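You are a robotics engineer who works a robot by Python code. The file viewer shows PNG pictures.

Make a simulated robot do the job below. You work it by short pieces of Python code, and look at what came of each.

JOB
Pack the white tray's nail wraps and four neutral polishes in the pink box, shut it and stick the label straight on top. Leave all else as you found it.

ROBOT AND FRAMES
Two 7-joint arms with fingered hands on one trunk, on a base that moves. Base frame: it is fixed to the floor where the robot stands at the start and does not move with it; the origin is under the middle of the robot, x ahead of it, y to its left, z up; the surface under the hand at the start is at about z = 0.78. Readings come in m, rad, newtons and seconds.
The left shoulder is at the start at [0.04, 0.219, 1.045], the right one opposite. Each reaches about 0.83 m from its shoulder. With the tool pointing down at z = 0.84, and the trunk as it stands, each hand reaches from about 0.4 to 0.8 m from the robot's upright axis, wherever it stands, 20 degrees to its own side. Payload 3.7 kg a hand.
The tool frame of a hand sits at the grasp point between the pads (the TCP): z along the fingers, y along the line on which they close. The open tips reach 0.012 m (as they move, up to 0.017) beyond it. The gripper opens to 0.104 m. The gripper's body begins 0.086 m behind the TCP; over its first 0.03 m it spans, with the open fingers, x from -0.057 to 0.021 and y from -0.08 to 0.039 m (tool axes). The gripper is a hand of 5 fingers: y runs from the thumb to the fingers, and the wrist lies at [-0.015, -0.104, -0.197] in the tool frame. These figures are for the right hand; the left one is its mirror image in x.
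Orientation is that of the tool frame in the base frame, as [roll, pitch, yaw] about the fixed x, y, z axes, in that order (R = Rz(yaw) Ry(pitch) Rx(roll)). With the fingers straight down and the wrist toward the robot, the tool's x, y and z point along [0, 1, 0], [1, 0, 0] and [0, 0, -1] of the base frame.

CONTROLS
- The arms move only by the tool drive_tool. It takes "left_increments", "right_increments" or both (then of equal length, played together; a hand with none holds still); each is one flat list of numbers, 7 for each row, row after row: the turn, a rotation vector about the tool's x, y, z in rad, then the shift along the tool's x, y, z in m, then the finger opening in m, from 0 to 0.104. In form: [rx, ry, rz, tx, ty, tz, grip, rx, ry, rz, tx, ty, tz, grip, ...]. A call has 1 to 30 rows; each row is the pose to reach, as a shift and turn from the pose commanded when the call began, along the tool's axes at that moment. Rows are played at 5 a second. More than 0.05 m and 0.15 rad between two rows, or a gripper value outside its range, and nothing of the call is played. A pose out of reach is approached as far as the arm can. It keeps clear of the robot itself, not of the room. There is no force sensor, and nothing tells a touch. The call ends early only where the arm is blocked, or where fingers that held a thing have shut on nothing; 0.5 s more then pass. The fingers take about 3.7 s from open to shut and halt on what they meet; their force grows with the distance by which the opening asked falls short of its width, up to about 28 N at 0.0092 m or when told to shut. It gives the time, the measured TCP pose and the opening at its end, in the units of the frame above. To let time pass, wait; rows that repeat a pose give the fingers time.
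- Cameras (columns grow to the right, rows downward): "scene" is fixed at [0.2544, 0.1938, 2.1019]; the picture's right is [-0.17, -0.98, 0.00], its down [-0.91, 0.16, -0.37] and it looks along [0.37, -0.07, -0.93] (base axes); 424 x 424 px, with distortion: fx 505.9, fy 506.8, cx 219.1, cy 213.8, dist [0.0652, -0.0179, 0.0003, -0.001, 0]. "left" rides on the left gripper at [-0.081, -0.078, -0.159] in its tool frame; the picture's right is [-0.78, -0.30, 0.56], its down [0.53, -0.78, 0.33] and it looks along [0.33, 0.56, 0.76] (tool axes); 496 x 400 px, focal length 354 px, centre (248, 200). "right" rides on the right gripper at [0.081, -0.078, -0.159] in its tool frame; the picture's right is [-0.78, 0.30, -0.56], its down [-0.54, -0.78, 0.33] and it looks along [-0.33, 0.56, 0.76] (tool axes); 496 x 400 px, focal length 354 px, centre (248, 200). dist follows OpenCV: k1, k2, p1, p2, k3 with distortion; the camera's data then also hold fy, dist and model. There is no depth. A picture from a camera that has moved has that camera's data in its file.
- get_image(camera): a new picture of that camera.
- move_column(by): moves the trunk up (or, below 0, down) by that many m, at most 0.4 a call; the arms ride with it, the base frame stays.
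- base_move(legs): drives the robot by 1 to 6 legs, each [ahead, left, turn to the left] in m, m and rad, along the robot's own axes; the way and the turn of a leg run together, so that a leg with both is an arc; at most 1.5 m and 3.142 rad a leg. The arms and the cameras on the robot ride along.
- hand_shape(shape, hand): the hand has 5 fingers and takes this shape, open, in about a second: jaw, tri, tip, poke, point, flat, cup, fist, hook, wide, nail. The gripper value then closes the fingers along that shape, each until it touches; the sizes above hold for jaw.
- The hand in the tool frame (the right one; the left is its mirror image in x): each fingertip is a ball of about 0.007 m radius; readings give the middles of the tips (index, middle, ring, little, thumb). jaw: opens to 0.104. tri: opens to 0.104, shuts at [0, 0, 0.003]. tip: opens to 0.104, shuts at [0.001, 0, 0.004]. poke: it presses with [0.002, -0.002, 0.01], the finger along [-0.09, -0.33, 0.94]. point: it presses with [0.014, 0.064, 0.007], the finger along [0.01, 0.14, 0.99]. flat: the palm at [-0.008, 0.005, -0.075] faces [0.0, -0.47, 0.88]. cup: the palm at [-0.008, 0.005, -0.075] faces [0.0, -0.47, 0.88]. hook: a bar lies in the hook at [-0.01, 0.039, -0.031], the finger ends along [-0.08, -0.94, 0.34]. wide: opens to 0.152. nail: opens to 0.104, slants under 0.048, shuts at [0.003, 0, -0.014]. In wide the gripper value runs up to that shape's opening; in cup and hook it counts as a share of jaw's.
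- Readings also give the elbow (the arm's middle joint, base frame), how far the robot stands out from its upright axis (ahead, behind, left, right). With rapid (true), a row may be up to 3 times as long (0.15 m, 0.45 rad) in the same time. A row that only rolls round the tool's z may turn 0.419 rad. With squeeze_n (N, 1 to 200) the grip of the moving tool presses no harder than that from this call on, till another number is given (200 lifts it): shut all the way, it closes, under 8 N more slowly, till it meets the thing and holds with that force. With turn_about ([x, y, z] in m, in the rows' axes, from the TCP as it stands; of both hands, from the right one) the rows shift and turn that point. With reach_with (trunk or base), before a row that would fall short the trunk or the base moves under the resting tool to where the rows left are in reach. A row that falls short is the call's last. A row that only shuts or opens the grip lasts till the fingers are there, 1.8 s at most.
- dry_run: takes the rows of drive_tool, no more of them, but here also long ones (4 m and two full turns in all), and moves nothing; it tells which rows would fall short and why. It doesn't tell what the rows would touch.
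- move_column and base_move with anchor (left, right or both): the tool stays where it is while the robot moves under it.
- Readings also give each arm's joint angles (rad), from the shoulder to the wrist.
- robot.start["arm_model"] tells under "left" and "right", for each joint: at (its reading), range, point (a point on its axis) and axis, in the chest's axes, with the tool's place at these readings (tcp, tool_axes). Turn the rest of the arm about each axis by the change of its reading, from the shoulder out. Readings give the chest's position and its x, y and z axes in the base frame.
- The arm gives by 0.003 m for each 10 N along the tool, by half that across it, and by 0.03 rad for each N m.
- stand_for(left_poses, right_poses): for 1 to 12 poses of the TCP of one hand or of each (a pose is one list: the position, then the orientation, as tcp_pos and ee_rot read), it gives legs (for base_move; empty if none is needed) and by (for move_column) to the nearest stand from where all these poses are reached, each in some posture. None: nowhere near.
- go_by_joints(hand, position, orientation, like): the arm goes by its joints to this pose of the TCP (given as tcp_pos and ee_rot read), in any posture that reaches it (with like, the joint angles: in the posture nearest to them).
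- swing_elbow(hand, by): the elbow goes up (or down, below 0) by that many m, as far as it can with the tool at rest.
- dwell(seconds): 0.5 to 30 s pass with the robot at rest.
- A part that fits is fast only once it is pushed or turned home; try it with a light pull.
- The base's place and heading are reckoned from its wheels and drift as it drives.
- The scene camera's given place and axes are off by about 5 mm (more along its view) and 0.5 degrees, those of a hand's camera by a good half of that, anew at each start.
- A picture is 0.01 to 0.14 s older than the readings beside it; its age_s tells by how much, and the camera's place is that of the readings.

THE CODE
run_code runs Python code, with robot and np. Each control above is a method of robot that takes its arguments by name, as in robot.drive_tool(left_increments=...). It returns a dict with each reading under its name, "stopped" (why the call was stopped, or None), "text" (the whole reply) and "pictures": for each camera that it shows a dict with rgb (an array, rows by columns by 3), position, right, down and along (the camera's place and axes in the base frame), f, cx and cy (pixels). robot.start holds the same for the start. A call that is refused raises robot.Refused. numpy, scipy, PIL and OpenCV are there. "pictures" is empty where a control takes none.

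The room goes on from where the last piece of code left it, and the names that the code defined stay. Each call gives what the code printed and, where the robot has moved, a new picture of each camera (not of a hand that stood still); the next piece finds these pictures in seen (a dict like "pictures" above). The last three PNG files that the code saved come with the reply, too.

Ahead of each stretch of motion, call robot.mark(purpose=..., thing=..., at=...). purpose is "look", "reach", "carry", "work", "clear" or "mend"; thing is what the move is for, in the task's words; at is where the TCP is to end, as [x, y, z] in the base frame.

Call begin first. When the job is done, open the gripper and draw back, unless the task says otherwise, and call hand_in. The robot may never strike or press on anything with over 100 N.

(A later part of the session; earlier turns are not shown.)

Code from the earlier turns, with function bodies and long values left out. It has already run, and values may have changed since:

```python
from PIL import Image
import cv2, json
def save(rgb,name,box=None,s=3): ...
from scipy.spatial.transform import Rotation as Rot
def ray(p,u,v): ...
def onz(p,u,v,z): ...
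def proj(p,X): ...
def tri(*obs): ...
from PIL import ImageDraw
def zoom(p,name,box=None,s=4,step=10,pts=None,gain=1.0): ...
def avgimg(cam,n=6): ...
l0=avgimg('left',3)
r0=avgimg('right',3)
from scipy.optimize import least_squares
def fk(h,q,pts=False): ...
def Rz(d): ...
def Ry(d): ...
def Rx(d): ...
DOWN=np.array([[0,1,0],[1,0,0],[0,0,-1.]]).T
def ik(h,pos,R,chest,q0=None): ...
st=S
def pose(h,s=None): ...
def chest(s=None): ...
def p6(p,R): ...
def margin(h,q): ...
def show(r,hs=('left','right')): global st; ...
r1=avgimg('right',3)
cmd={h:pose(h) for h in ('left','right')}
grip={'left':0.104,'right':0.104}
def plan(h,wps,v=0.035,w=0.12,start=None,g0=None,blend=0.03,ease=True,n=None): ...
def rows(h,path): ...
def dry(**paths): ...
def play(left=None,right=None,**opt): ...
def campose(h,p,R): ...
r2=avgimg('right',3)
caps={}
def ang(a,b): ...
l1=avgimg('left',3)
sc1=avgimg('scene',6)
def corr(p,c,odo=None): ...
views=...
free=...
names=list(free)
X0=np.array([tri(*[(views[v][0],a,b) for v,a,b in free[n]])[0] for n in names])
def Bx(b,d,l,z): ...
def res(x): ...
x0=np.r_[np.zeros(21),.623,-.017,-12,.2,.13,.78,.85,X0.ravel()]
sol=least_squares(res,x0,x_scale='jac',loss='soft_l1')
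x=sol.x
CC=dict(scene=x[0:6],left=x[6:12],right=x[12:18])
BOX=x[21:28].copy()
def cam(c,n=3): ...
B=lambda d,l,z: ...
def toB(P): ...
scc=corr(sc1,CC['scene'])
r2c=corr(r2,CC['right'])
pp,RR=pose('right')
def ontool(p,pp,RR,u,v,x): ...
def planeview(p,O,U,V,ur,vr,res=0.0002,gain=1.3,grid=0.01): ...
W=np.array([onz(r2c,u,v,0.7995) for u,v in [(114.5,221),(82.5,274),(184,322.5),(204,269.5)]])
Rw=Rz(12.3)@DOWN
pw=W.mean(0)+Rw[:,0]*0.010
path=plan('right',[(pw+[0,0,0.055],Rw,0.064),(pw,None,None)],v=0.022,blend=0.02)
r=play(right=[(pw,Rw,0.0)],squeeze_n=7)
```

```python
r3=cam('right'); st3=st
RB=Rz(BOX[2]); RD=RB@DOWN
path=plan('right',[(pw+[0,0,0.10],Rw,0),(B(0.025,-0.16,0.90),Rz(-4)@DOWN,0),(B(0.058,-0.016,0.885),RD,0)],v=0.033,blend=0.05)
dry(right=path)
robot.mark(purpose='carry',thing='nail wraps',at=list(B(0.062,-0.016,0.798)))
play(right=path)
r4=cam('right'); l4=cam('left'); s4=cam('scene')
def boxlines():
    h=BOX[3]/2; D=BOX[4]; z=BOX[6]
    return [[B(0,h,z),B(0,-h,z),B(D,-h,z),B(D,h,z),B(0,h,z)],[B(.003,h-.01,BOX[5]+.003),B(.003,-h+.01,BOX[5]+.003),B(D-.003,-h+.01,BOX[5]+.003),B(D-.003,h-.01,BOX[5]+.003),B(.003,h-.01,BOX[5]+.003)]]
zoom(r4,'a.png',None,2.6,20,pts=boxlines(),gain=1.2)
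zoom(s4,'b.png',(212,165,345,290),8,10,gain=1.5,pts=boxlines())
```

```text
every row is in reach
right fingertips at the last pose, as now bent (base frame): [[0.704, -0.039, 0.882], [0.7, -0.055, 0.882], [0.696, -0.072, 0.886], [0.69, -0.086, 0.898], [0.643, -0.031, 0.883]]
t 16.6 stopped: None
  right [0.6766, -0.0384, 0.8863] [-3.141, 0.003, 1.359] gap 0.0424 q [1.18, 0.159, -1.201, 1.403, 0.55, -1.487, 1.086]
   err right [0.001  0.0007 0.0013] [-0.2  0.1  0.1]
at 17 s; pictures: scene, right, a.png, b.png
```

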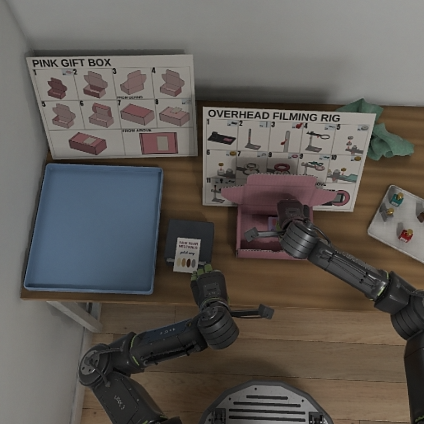

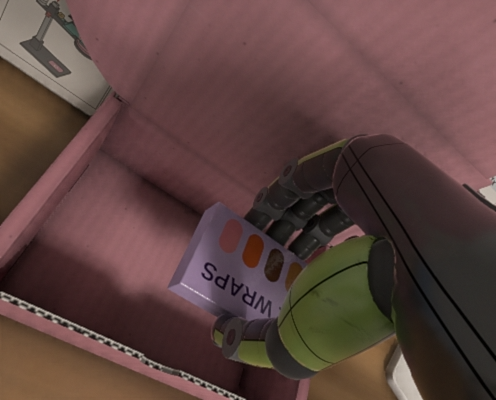

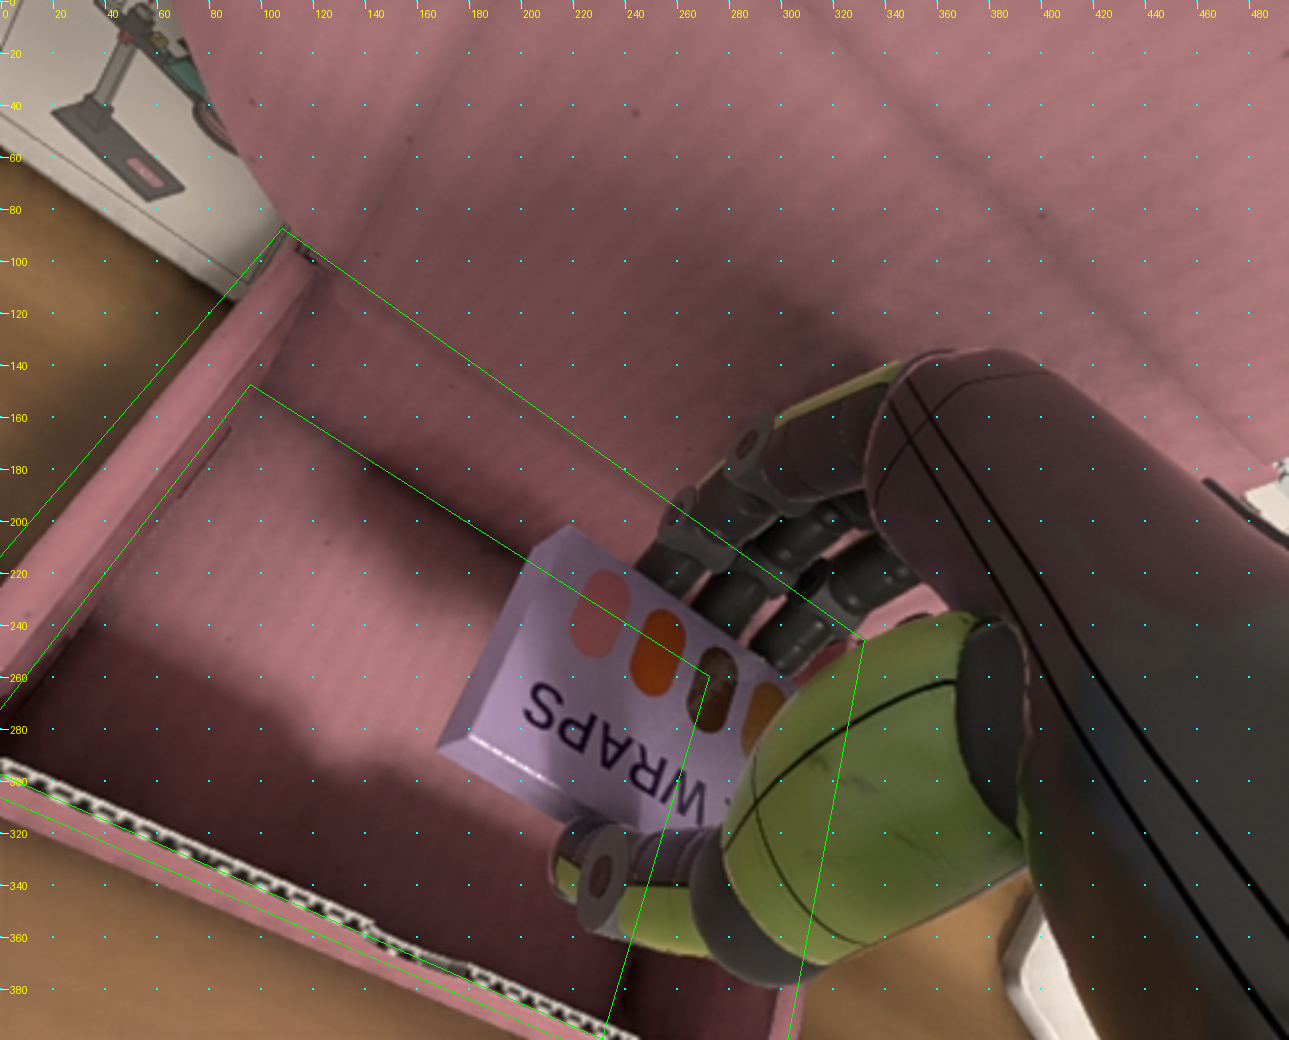

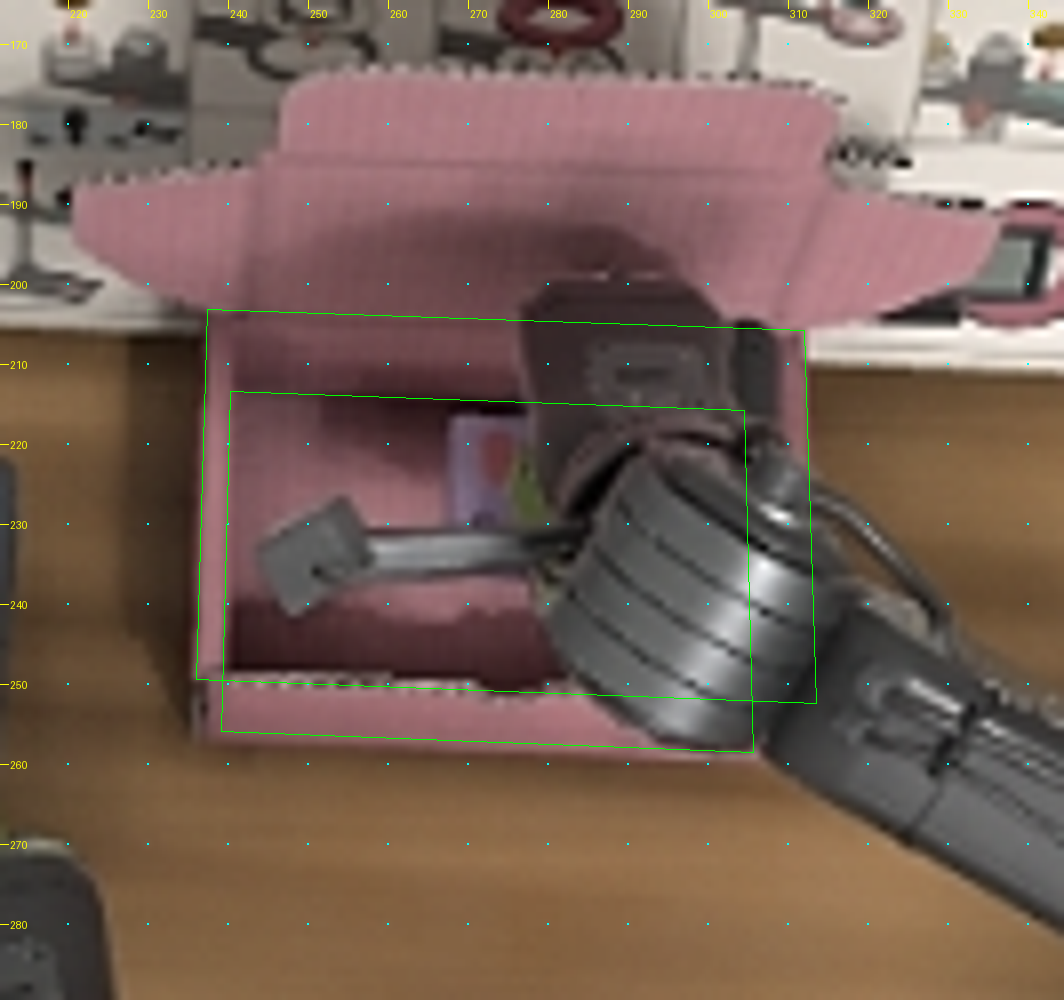

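```python
pp=B(0.062,-0.018,0.7975)
path=plan('right',[(B(0.062,-0.018,0.86),RD,0),(pp,RD,0)],v=0.018,blend=0.01)
play(right=path)
r5=cam('right',2)
robot.mark(purpose='clear',thing='nail wraps',at=list(B(0.058,-0.02,0.885)))
play(right=[(pp,RD,0.054),(pp,RD,0.054)]+plan('right',[(B(0.061,-0.018,0.85),RD,None),(B(0.056,-0.022,0.885),RD,None)],g0=0.054,v=0.025))
r6=cam('right'); s6=cam('scene')
zoom(r6,'a.png',None,2.6,20,pts=boxlines(),gain=1.4)
zoom(r5,'b.png',None,2.6,20,pts=boxlines(),gain=1.4)
```

```text
t 18.4 stopped: None
  right [0.6785, -0.0425, 0.7992] [-3.141, 0.003, 1.359] gap 0.0424 q [1.066, 0.152, -1.281, 1.286, 0.459, -1.3, 1.119]
   err right [-0.0006 -0.0006  0.0017] [-0.2  0.1  0.1]
t 20.8 stopped: None
  right [0.6724, -0.0445, 0.887] [-3.141, 0.003, 1.359] gap 0.0541 q [1.169, 0.18, -1.189, 1.431, 0.545, -1.494, 1.08]
   err right [0.    0.    0.002] [-0.2  0.1  0.1]
at 21 s; pictures: scene, right, a.png, b.png
```

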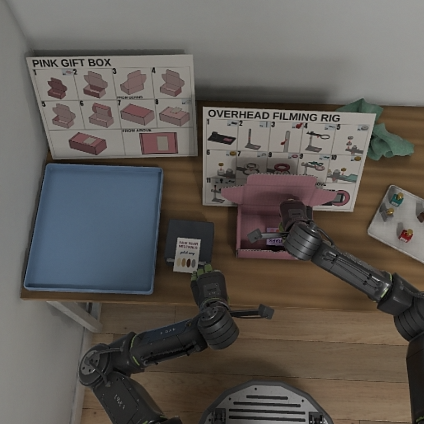

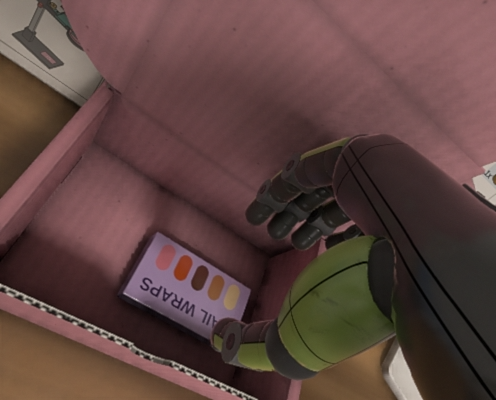

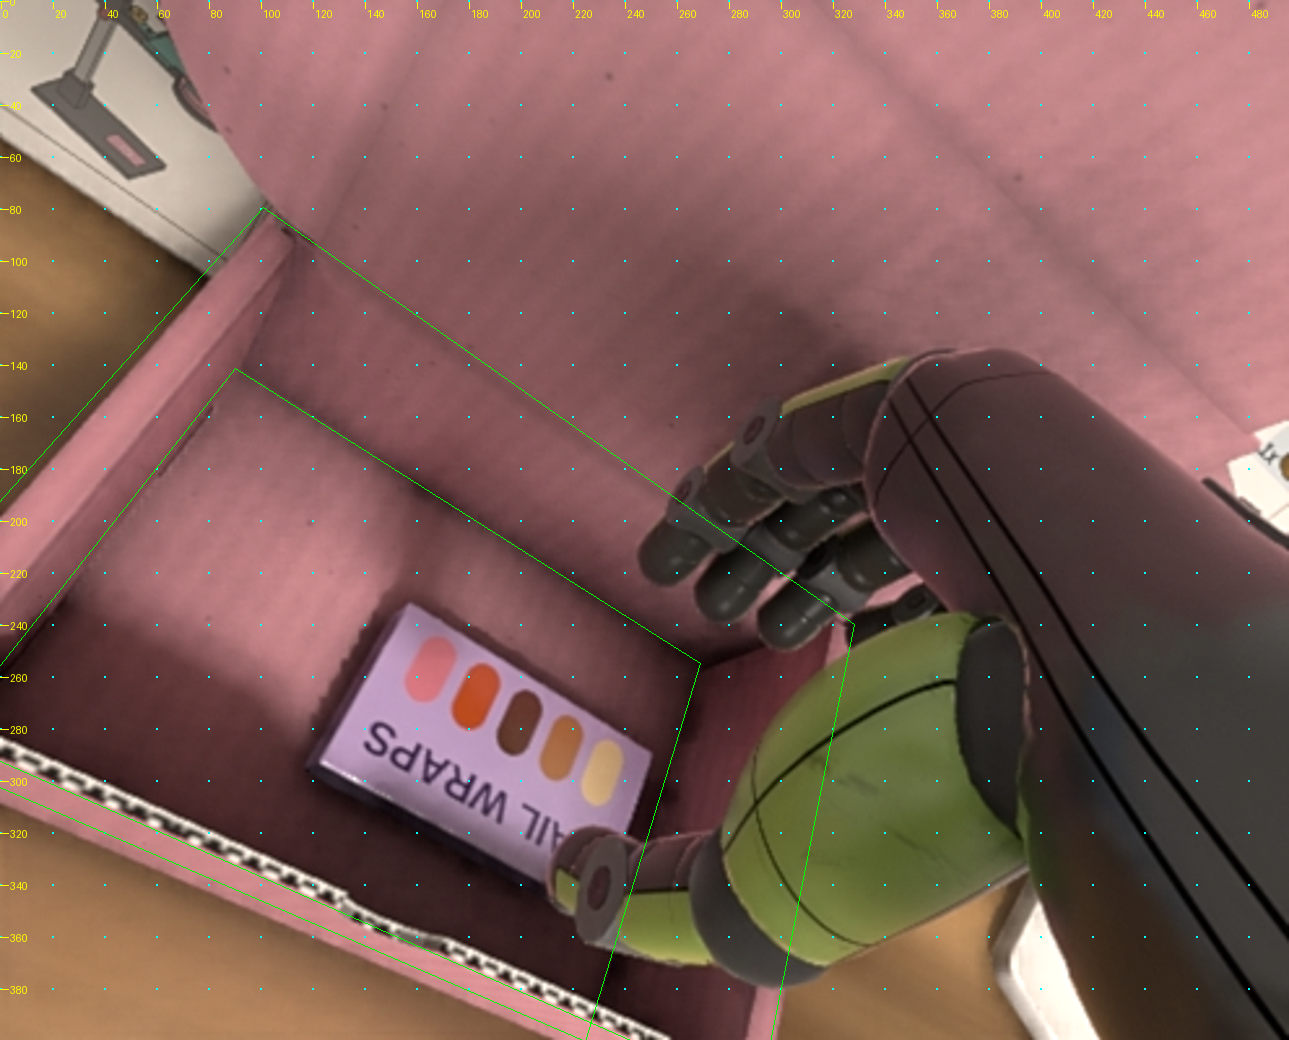

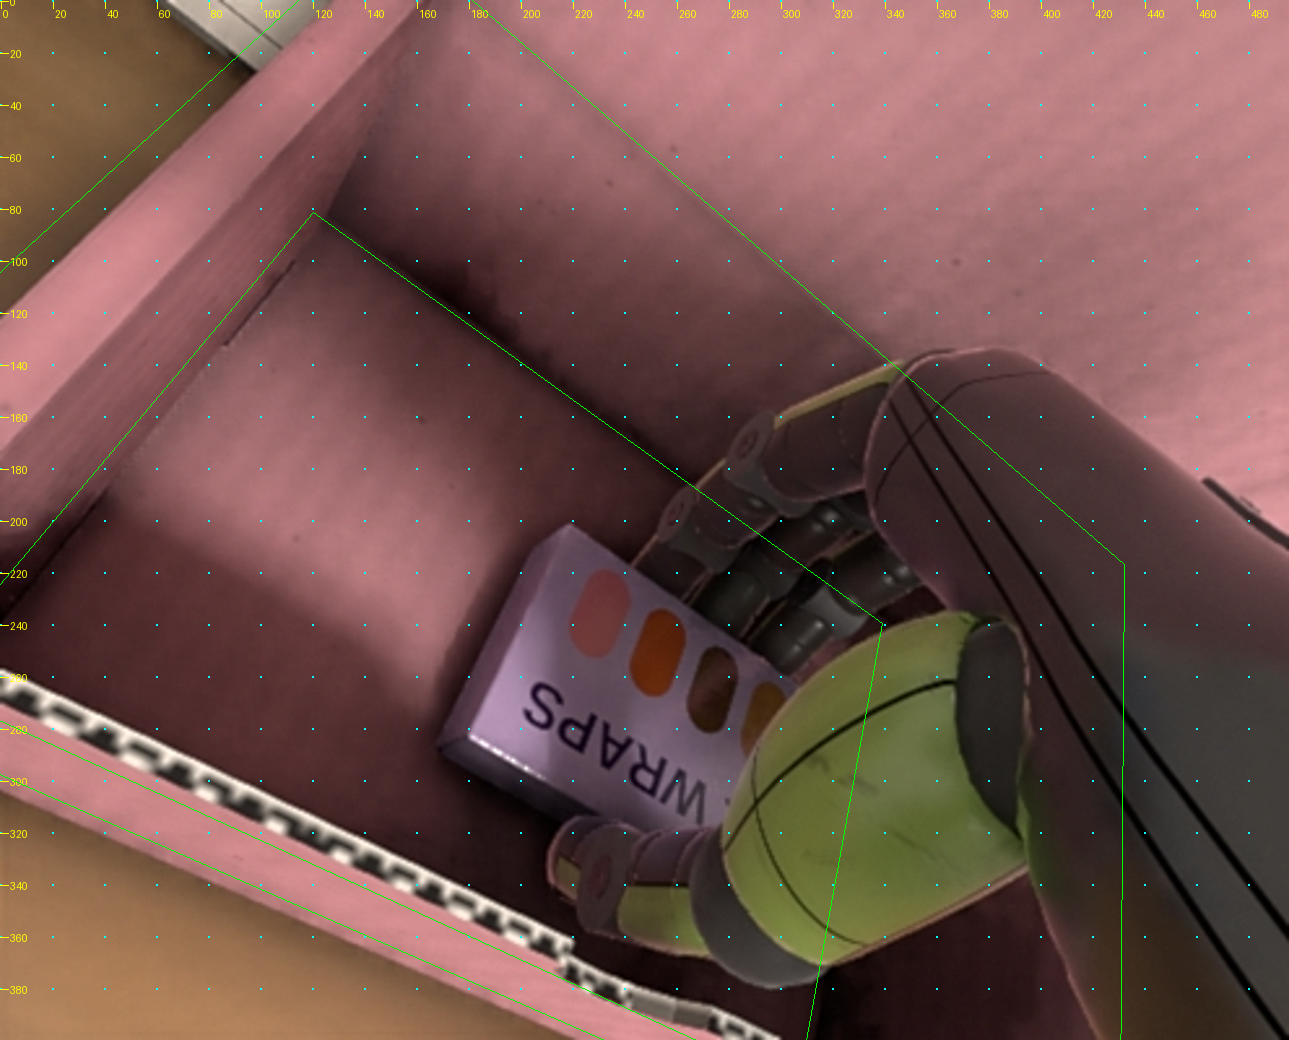

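```python
for n,a,b in [('wrapBL',(218.5,201.5),(156.5,231.5)),('wrapFL',(180,281),(123,292)),('slot a',(112.5,100),(81.5,156)),('slot b',(86,133),(60.5,183)),('speck',(162,161),(118.5,200.5)),('notch',(219,363),(133,345)),('speck wall',(367,100.5),(258,162.5))]:
    X,e=tri((r5,*a),(r6,*b)); print(n,toB(X),e)
for u,v in [(156.5,231.5),(123,292),(250.5,289)]: print(toB(onz(r6,u,v,0.800)))
print('red',tri((r2c,122.7,156.7),(r3,241,93)),'teal',tri((r2c,199,99),(r3,320.5,32)))
yawb=dict(cream=-31,tan=8,brown=16,grey=6)
n='cream'; Rg=Rz(yawb[n])@DOWN; ph=caps[n]+[0,0,0.05]
path=plan('right',[(B(0.02,-0.15,0.90),RD,0.06),(np.array([0.60,-0.45,0.90]),Rz(-27)@DOWN,0.09),(ph,Rg,0.10)],v=0.04,blend=0.06)
robot.mark(purpose='reach',thing='cream polish',at=list(caps[n]-[0,0,0.006]))
play(right=path)
r=robot.hand_shape(shape='tri',hand='right'); show(r,['right']); print(r['right_fingertips']); grip['right']=0.104
r7=cam('right')
zoom(r7,'a.png',None,2.6,20,pts=[[c] for c in caps.values()],gain=1.1)
```

```text
wrapBL [0.0774 0.0179 0.8141] [0.0007, 0.0007]
wrapFL [0.0312 0.0201 0.8182] [0.0002, 0.0002]
slot a [0.1117 0.0875 0.7864] [0.0008, 0.0008]
slot b [0.0854 0.0874 0.7861] [0.0008, 0.0008]
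speck [0.0937 0.0489 0.7912] [0.0007, 0.0007]
notch [0.0027 0.0099 0.8534] [0.0005, 0.0005]
speck wall [ 0.1282 -0.0077  0.8768] [0.0003, 0.0003]
[0.084  0.0158 0.8   ]
[0.0355 0.0166 0.8   ]
[ 0.082  -0.0739  0.8   ]
red (array([ 0.6181, -0.3759,  0.8359]), [0.0004, 0.0004]) teal (array([ 0.722 , -0.3837,  0.8364]), [0.0007, 0.0007])
t 24.9 stopped: None
  right [0.6127, -0.5432, 0.8846] [3.136, 0.003, 1.031] gap 0.0953 q [1.114, 0.925, -0.942, 1.066, 0.956, -1.049, 0.428]
   err right [-0.0001  0.0005  0.0005] [-0.3 -0.2  0.1]
t 25.8 stopped: None
  right [0.6127, -0.5431, 0.8845] [3.135, 0.001, 1.029] gap 0.0983 q [1.114, 0.925, -0.942, 1.066, 0.956, -1.051, 0.429]
[[0.0086, 0.0583, 0.003], [-0.0093, 0.0584, 0.0037], [-0.0251, -0.0077, -0.0502], [-0.0362, -0.0098, -0.0559], [0.0008, -0.0592, 0.0018]]
at 26 s; pictures: scene, right, a.png
```

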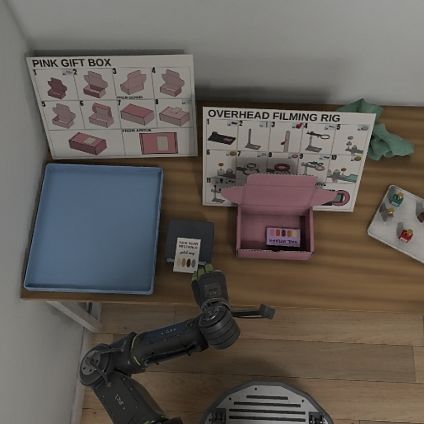

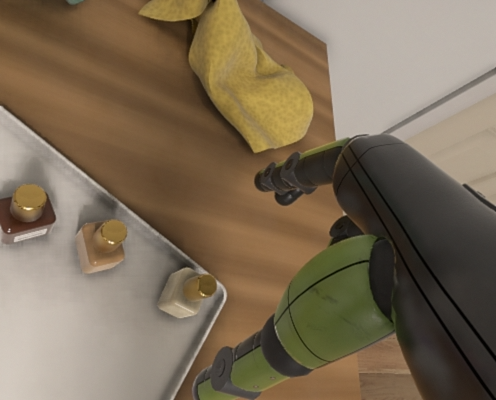

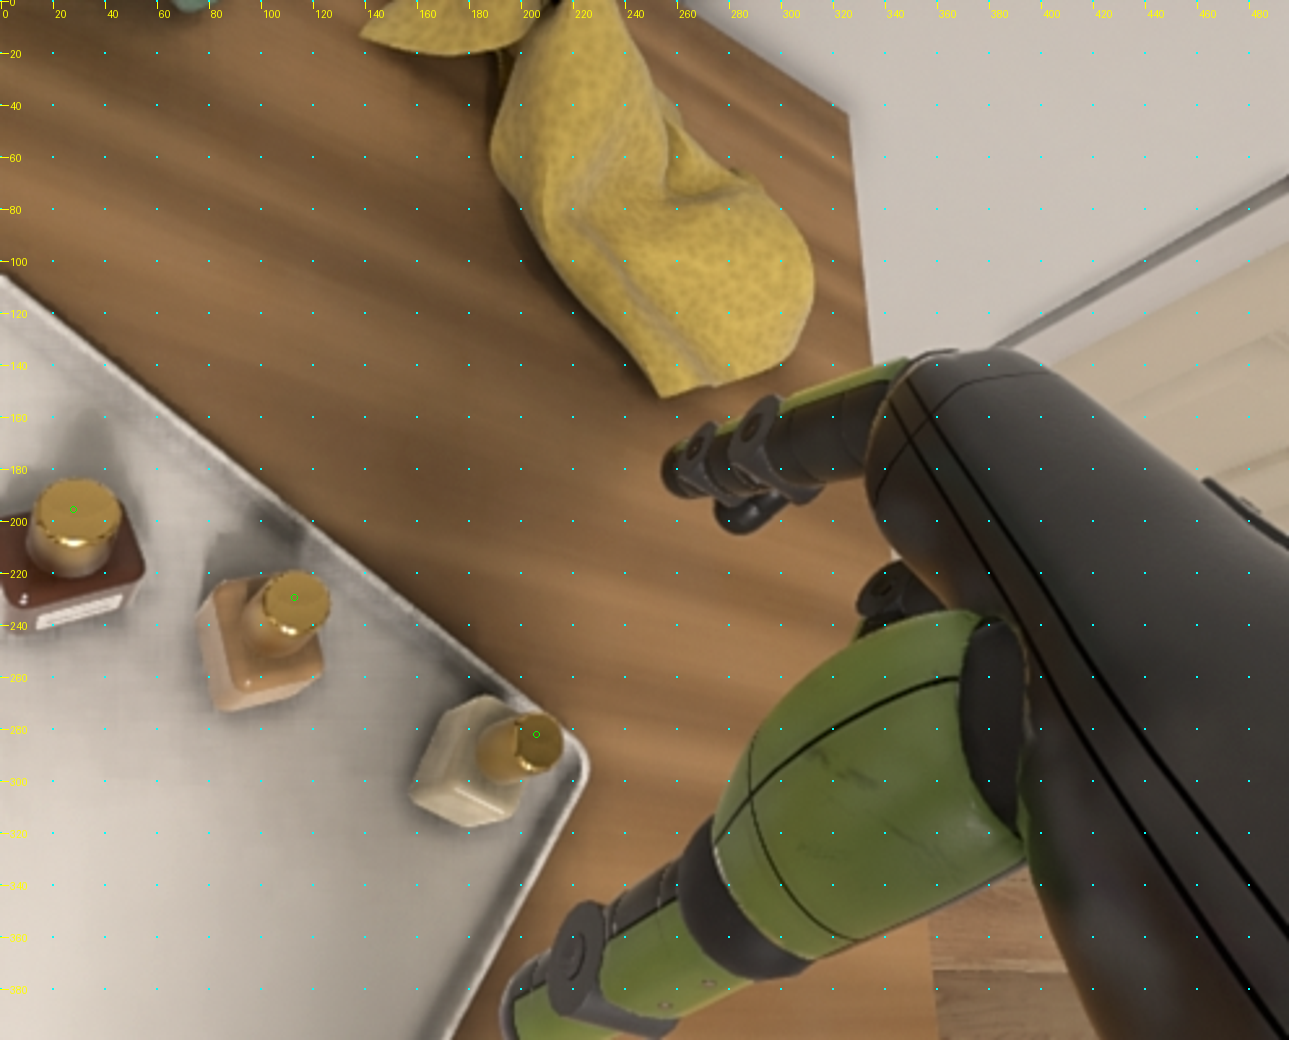

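```python
for n,a,b in [('cream',(266.5,293.7),(207,285)),('tan',(238.5,224),(113.5,231)),('brown',(214.3,179.3),(29.5,196))]:
    X,e=tri((r2c,*a),(r7,*b)); print(n,X,e,caps[n]); caps[n]=X
n='cream'; Rg=Rz(yawb[n])@DOWN; pg=np.r_[caps[n][:2],0.8295]-Rg[:,0]*0.001
play(right=plan('right',[(pg+[0,0,0.018],Rg,0.05),(pg,Rg,0.036)],v=0.015,blend=0))
r8=cam('right',2)
r=play(right=[(pg,Rg,0.0)],squeeze_n=6); print(r['right_fingertips'])
r9=cam('right',2)
zoom(r8,'a.png',(150,170,350,370),5,20,gain=1.2)
zoom(r9,'b.png',(150,170,350,370),5,20,gain=1.2)
```

```text
cream [ 0.6103 -0.5415  0.8388] [0.0002, 0.0002] [ 0.6128 -0.5437  0.8341]
tan [ 0.6458 -0.486   0.8365] [0.0003, 0.0003] [ 0.6475 -0.4865  0.8341]
brown [ 0.6654 -0.444   0.8343] [0.0004, 0.0004] [ 0.6656 -0.4437  0.8341]
t 27.7 stopped: None
  right [0.6108, -0.5428, 0.831] [3.137, 0.002, 1.032] gap 0.0367 q [1.019, 0.901, -0.944, 1.026, 0.934, -0.939, 0.443]
   err right [ 0.001  -0.0005  0.0015] [-0.2 -0.2  0.1]
t 29.6 stopped: None
  right [0.6107, -0.543, 0.8314] [3.137, 0.002, 1.032] gap 0.0039 q [1.019, 0.901, -0.944, 1.026, 0.934, -0.939, 0.443]
   err right [ 0.0009 -0.0007  0.0019] [-0.2 -0.2  0.1]
[[0.0091, 0.007, 0.0056], [-0.0089, 0.0099, 0.0039], [-0.0254, -0.0069, -0.0598], [-0.0361, -0.0082, -0.0649], [-0.0011, -0.0142, 0.0036]]
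at 30 s; pictures: scene, right, a.png, b.png
```

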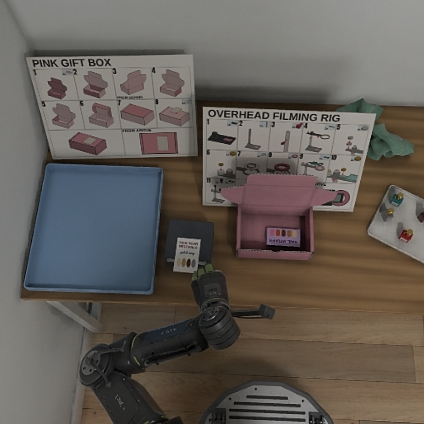

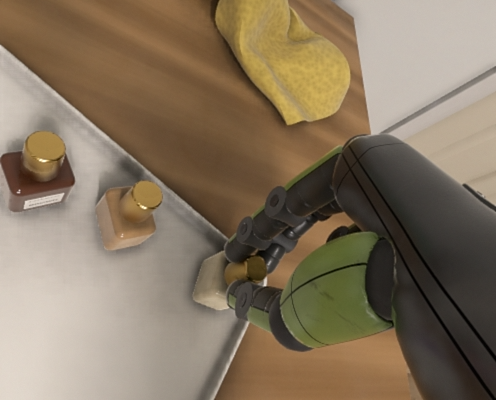

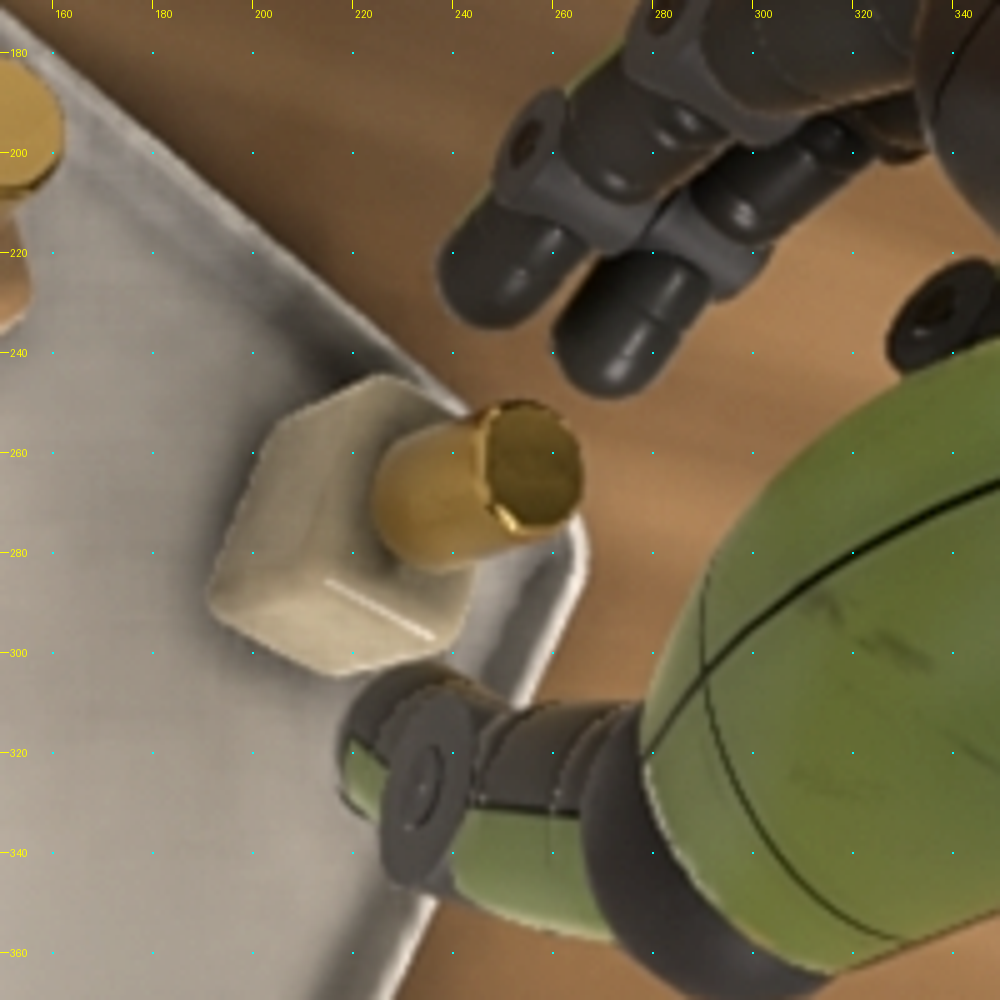

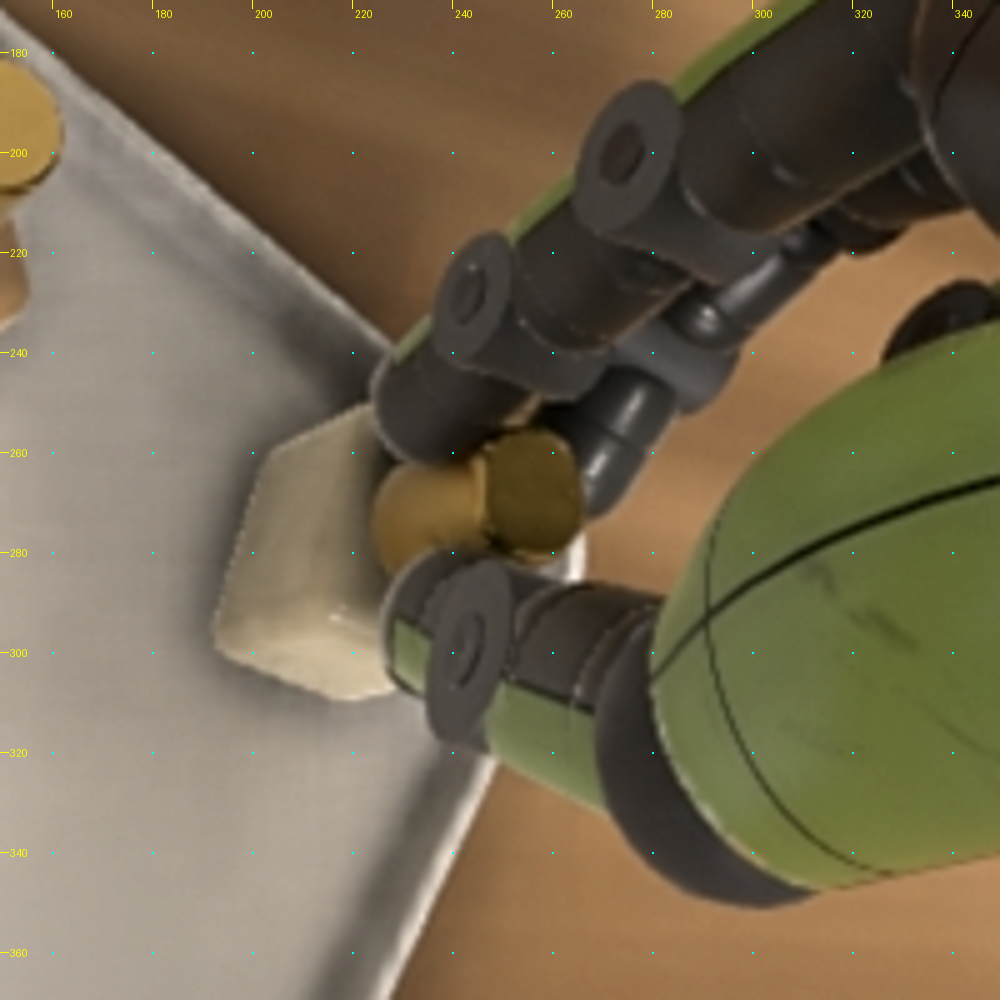

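```python
def carry_bottle(n,d,l,zp=0.8305):
    p0,R0=cmd['right']; pp=B(d,l,zp)
    robot.mark(purpose='carry',thing=n+' polish',at=list(pp))
    a=plan('right',[(p0+[0,0,0.09],R0,0),(B(0.04,-0.15,0.922),RD,0),(B(d,l,0.915),RD,0),(B(d,l,0.875),RD,0)],v=0.036,blend=0.035)
    a+=plan('right',[(pp,RD,0)],start=a[-1][:2],g0=0,v=0.014)
    play(right=a)
carry_bottle('cream',0.083,0.058)
r10=cam('right',2); l10=cam('left',2)
zoom(r10,'a.png',(0,60,400,400),3,20,gain=1.4)
zoom(l10,'b.png',None,2,0,gain=1.2)
```

```text
t 36.2 stopped: None
  right [0.7155, 0.0288, 0.8317] [-3.141, -0.001, 1.359] gap 0.0035 q [1.307, -0.087, -1.536, 0.97, 0.716, -1.192, 1.218]
   err right [-0.0002  0.0009  0.0012] [0.1 0.  0.1]
at 36 s; pictures: scene, right, a.png, b.png
```

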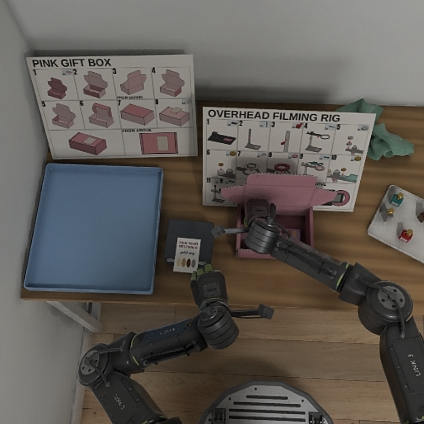

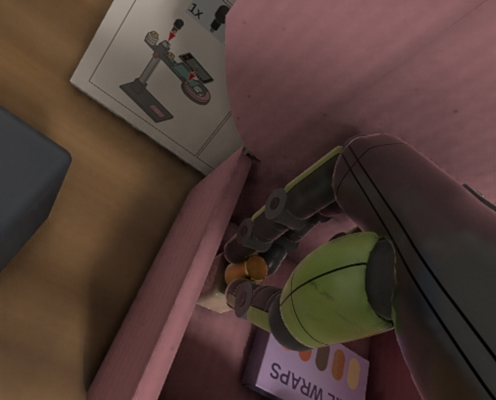

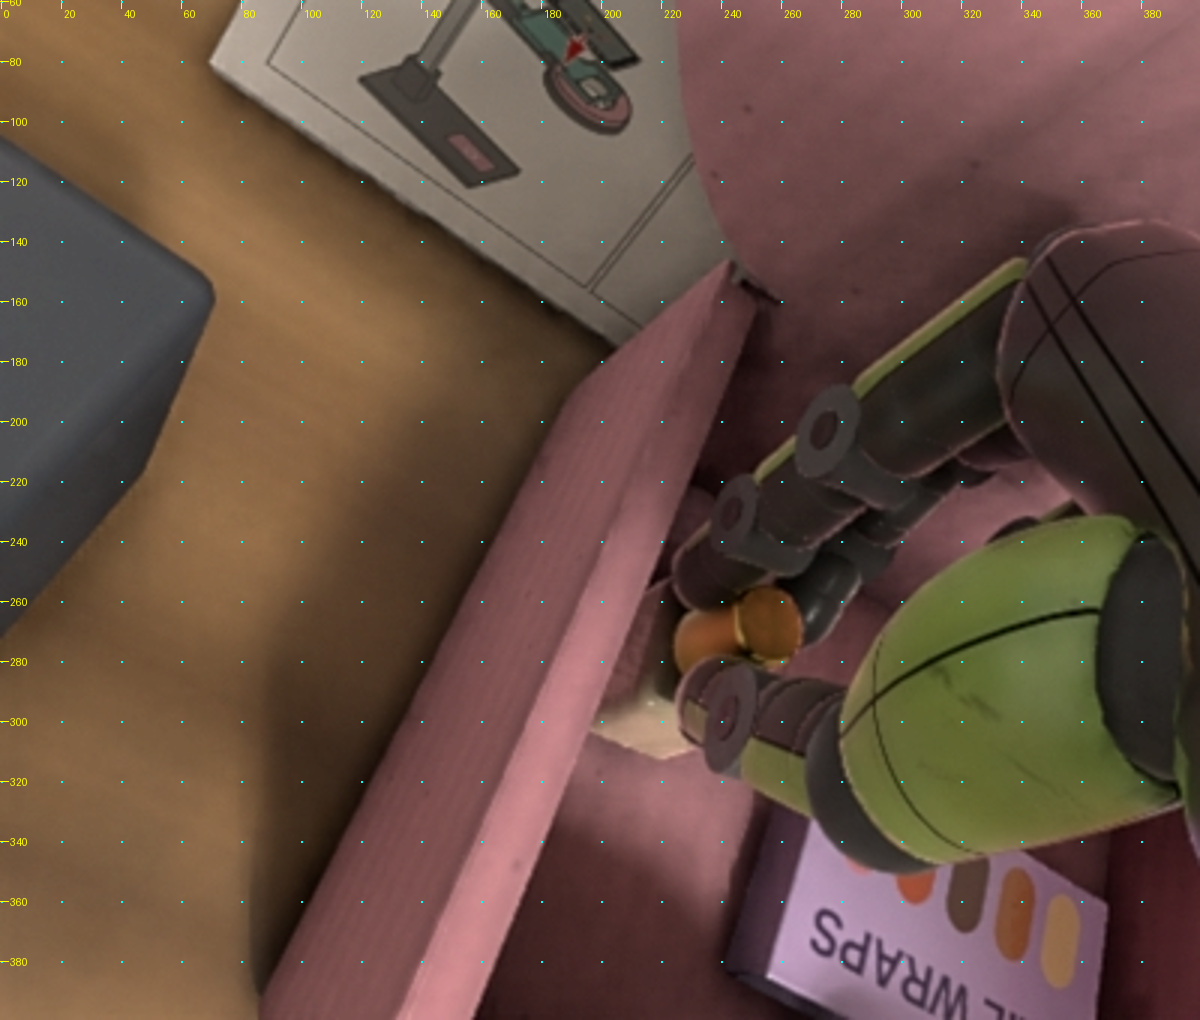

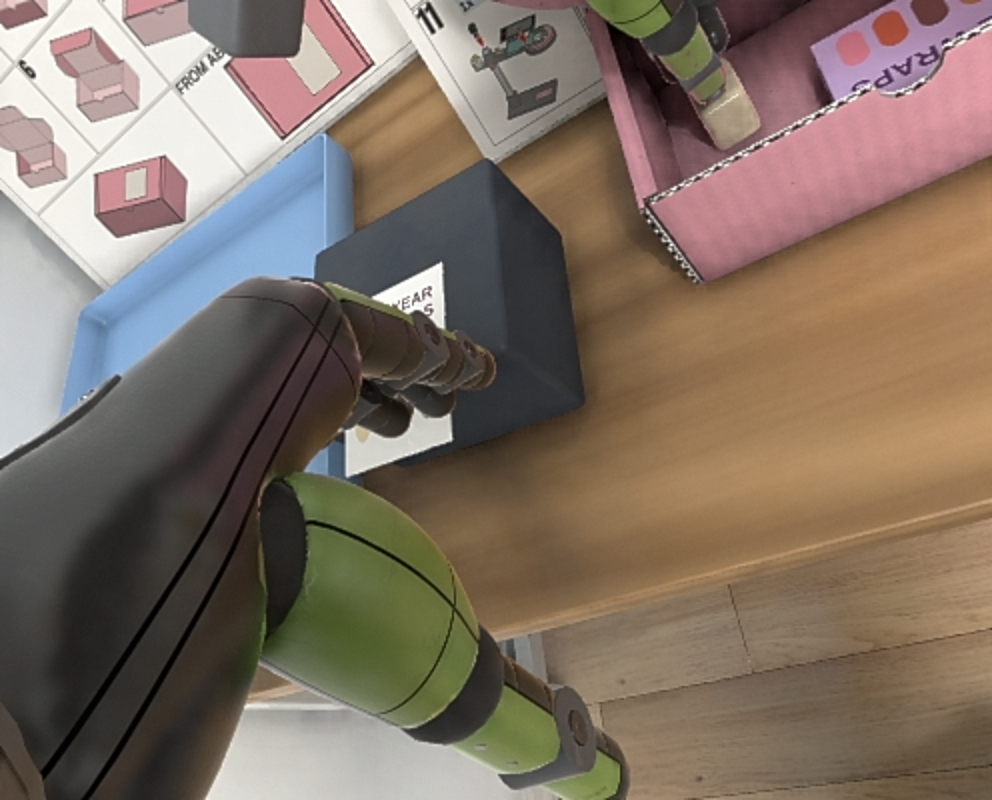

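```python
def release_and_reach(prev,n,dz=0.0,gopen=0.02):
    p0,R0=cmd['right']; p0=p0-[0,0,dz]; b=toB(p0)
    robot.mark(purpose='clear',thing=prev+' polish',at=list(p0+[0,0,0.05]))
    a=([(p0,R0,0.0)] if dz else [])+[(p0,R0,gopen),(p0,R0,gopen)]+plan('right',[(p0+[0,0,0.05],R0,None)],start=(p0,R0),g0=gopen,v=0.02)
    play(right=a)
    global lx,rx; lx=cam('left',2); rx=cam('right',2)
    if n is None: return
    Rg=Rz(yawb[n])@DOWN; pg=np.r_[caps[n][:2],0.8295]-Rg[:,0]*0.0005+Rg[:,1]*0.0005
    robot.mark(purpose='reach',thing=n+' polish',at=list(pg))
    a=plan('right',[(B(0.05,b[1]-0.04,0.892),RD,None),(B(0.045,-0.16,0.895),RD,0.03),(pg+[0,0,0.06],Rg,0.034),(pg+[0,0,0.028],Rg,None)],v=0.04,blend=0.035)
    a+=plan('right',[(pg,Rg,None)],start=a[-1][:2],g0=0.034,v=0.012)
    play(right=a)
release_and_reach('cream','tan',dz=0.002)
r11=cam('right',2)
zoom(r11,'a.png',(150,170,350,370),5,20,gain=1.2)
Image.fromarray(np.hstack([cv2.resize(p['rgb'][0:110,310:420],None,fx=6,fy=6,interpolation=cv2.INTER_CUBIC) for p in (l10,lx)])).save('b.png')
rx1=rx; zoom(rx,'c.png',None,2,0,gain=1.3)
```

```text
t 38.5 stopped: None
  right [0.7142, 0.0281, 0.8796] [-3.141, -0.001, 1.359] gap 0.0205 q [1.374, -0.063, -1.478, 1.045, 0.752, -1.288, 1.194]
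   err right [-0.0015  0.0002  0.0011] [0.1 0.  0.1]
t 43.5 stopped: None
  right [0.6469, -0.4858, 0.8304] [-3.14, 0.003, 1.715] gap 0.0337 q [1.227, 0.784, -1.236, 0.719, 1.682, -0.878, -0.586]
   err right [0.0005 0.0007 0.0009] [-0.2  0.1  0.3]
at 44 s; pictures: scene, right, a.png, b.png, c.png
```

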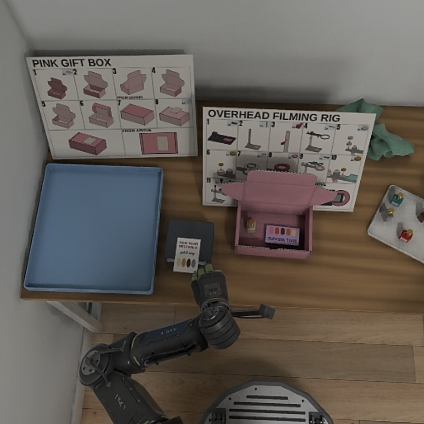

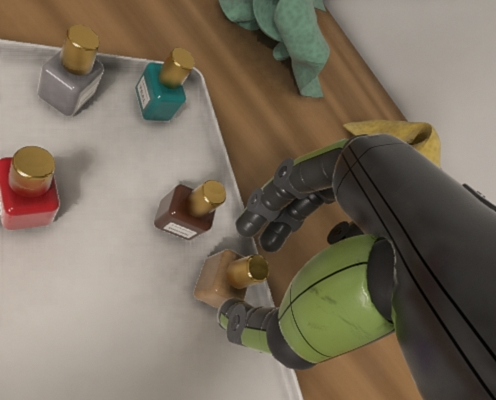

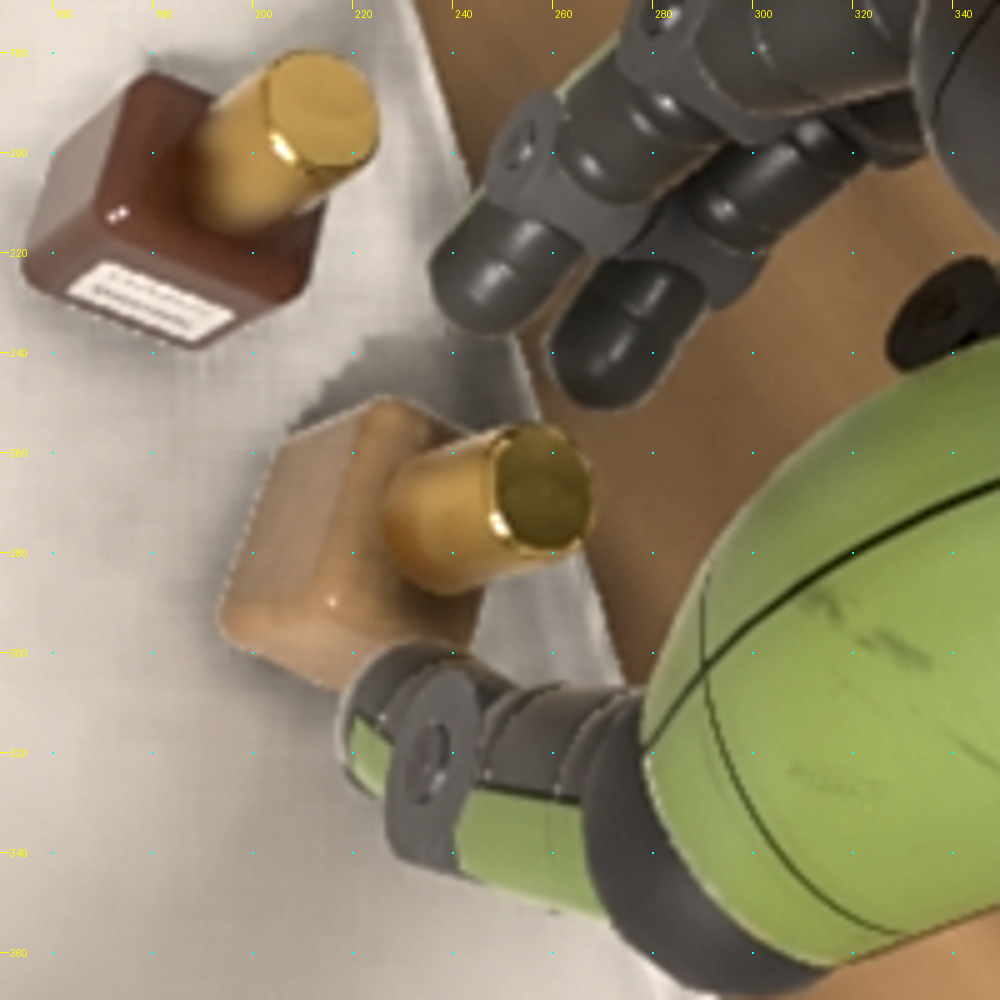

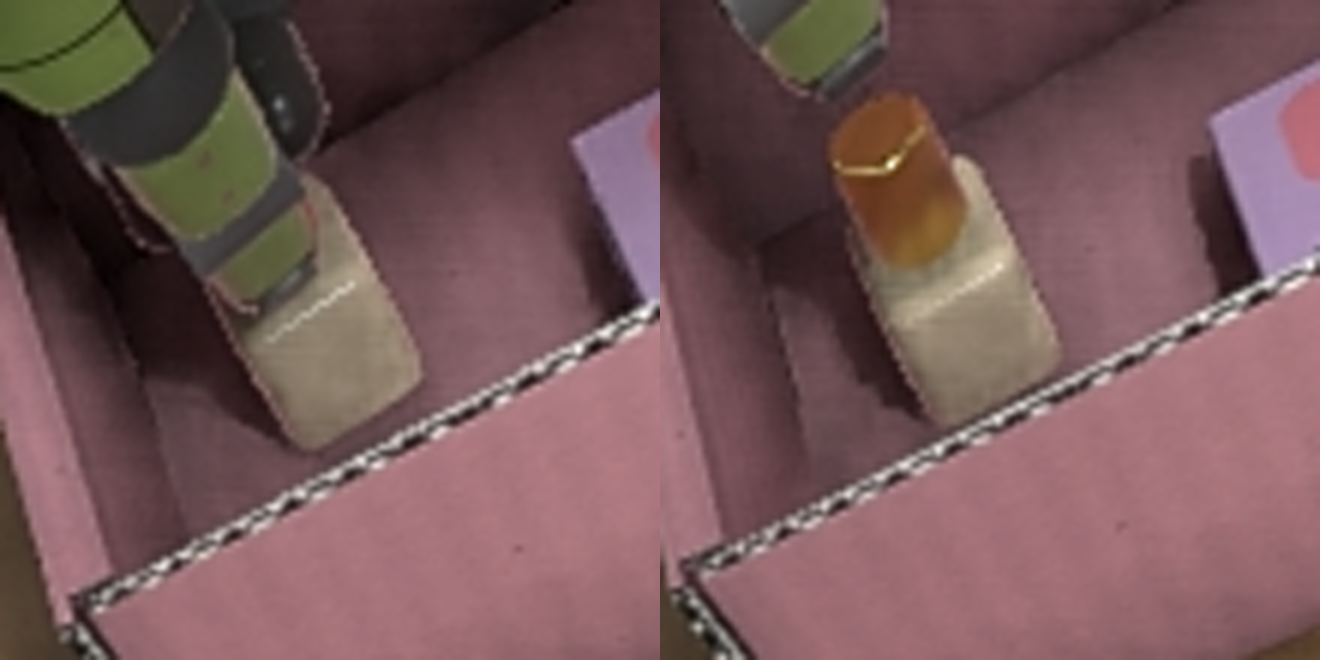

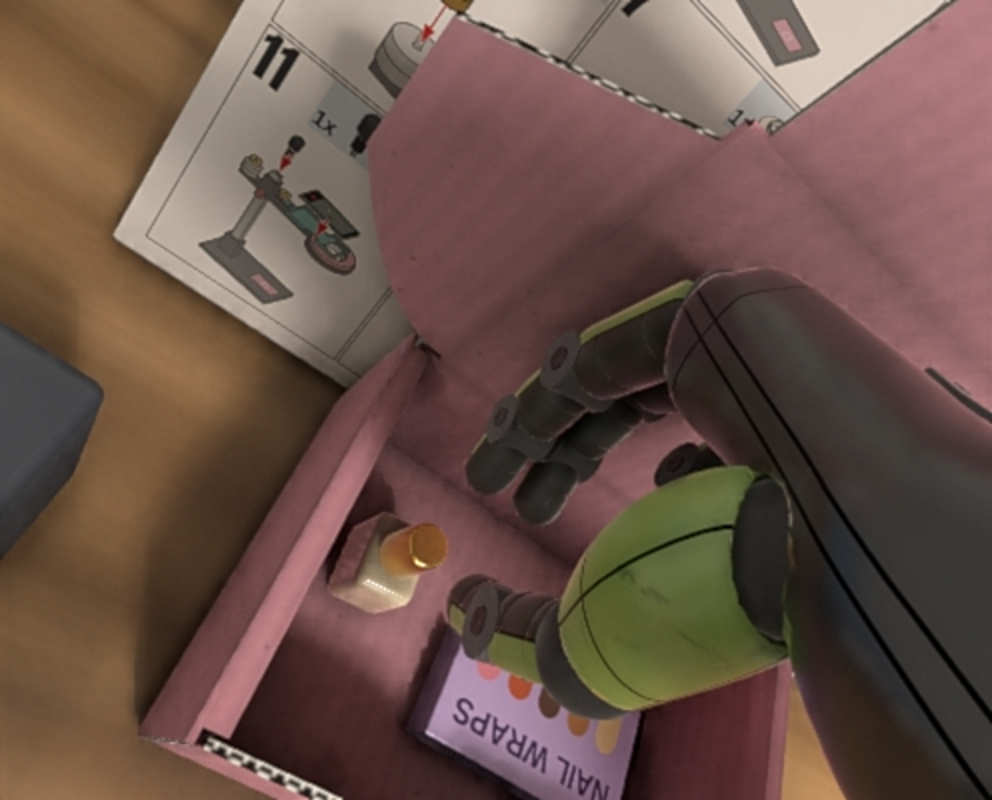

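```python
l11=cam('left'); s11=cam('scene',6); l1c=corr(l1,CC['left'])
def track(pa,pb,u,v,r=9,s=25,guess=None):
    A=cv2.cvtColor(pa['rgb'],cv2.COLOR_RGB2GRAY).astype(np.float32); Bm=cv2.cvtColor(pb['rgb'],cv2.COLOR_RGB2GRAY).astype(np.float32)
    g=guess if guess is not None else (u,v)
    t=cv2.getRectSubPix(A,(2*r+1,2*r+1),(float(u),float(v))); w=cv2.getRectSubPix(Bm,(2*(r+s)+1,)*2,(float(g[0]),float(g[1])))
    k=4; t=cv2.resize(t,None,fx=k,fy=k,interpolation=cv2.INTER_CUBIC); w=cv2.resize(w,None,fx=k,fy=k,interpolation=cv2.INTER_CUBIC)
    m=cv2.matchTemplate(w,t,cv2.TM_CCOEFF_NORMED); _,mx,_,loc=cv2.minMaxLoc(m)
    return g[0]+loc[0]/k-s,g[1]+loc[1]/k-s,round(mx,2)
Pa=[];Pb=[]
for u,v,z in [(321,103,.852),(433,44,.853),(470,25,.853),(348,141,.783)]:
    a,b,q=track(l1c,l11,u,v); Pa.append(onz(l1c,u,v,z)); Pb.append(onz(l11,a,b,z)); print(a,b,q,toB(Pa[-1]),toB(Pb[-1]))
for u,v,z in [(312.5,252,.85),(236.5,249,.85),(309,259,.783)]:
    a,b,q=track(scc,s11,u,v,r=5,s=6); Pa.append(onz(scc,u,v,z)); Pb.append(onz(s11,a,b,z)); print(a,b,q,toB(Pa[-1]),toB(Pb[-1]))
def rigid(Pa,Pb):
    a=np.array(Pa)[:,:2]; b=np.array(Pb)[:,:2]; A=a-a.mean(0); Bb=b-b.mean(0)
    th=np.degrees(np.arctan2((A[:,0]*Bb[:,1]-A[:,1]*Bb[:,0]).sum(),(A*Bb).sum())); Q=Rz(th)[:2,:2]
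    return th,Q,b.mean(0)-Q@a.mean(0)
th,Q,t=rigid(Pa,Pb); BOX0=BOX.copy()
BOX[:2]=Q@Bx(BOX0,0,-0.002,0)[:2]+t; BOX[2]=BOX0[2]+th; print(BOX)
RB=Rz(BOX[2]); RD=RB@DOWN
print('cream',toB(onz(rx1,214.5,272.5,.8365)))
zoom(s11,'a.png',(212,160,345,268),10,5,gain=1.5,pts=boxlines()[:1])
zoom(rx1,'b.png',None,2.6,20,gain=1.3,pts=boxlines())
```

```text
312.75 96.5 0.93 [-0.0003  0.097   0.852 ] [0.0091 0.0997 0.852 ]
421.75 41.75 0.64 [-0.0015  0.0131  0.853 ] [0.0046 0.0166 0.853 ]
470.75 18.0 0.7 [-0.002  -0.0096  0.853 ] [ 0.0026 -0.0135  0.853 ]
340.0 134.5 0.81 [0.0029 0.0991 0.783 ] [0.0131 0.1021 0.783 ]
310.75 251.25 0.96 [ 0.0011 -0.0975  0.85  ] [ 0.0029 -0.0931  0.85  ]
235.0 245.0 0.97 [0.0014 0.0991 0.85  ] [0.0121 0.1033 0.85  ]
307.0 258.0 0.95 [ 0.0025 -0.0993  0.783 ] [ 0.0051 -0.094   0.783 ]
[  0.6282  -0.0116 -14.54     0.2001   0.1303   0.7816   0.8504]
cream [0.078  0.0595 0.8365]
at 44 s; pictures: a.png, b.png
```

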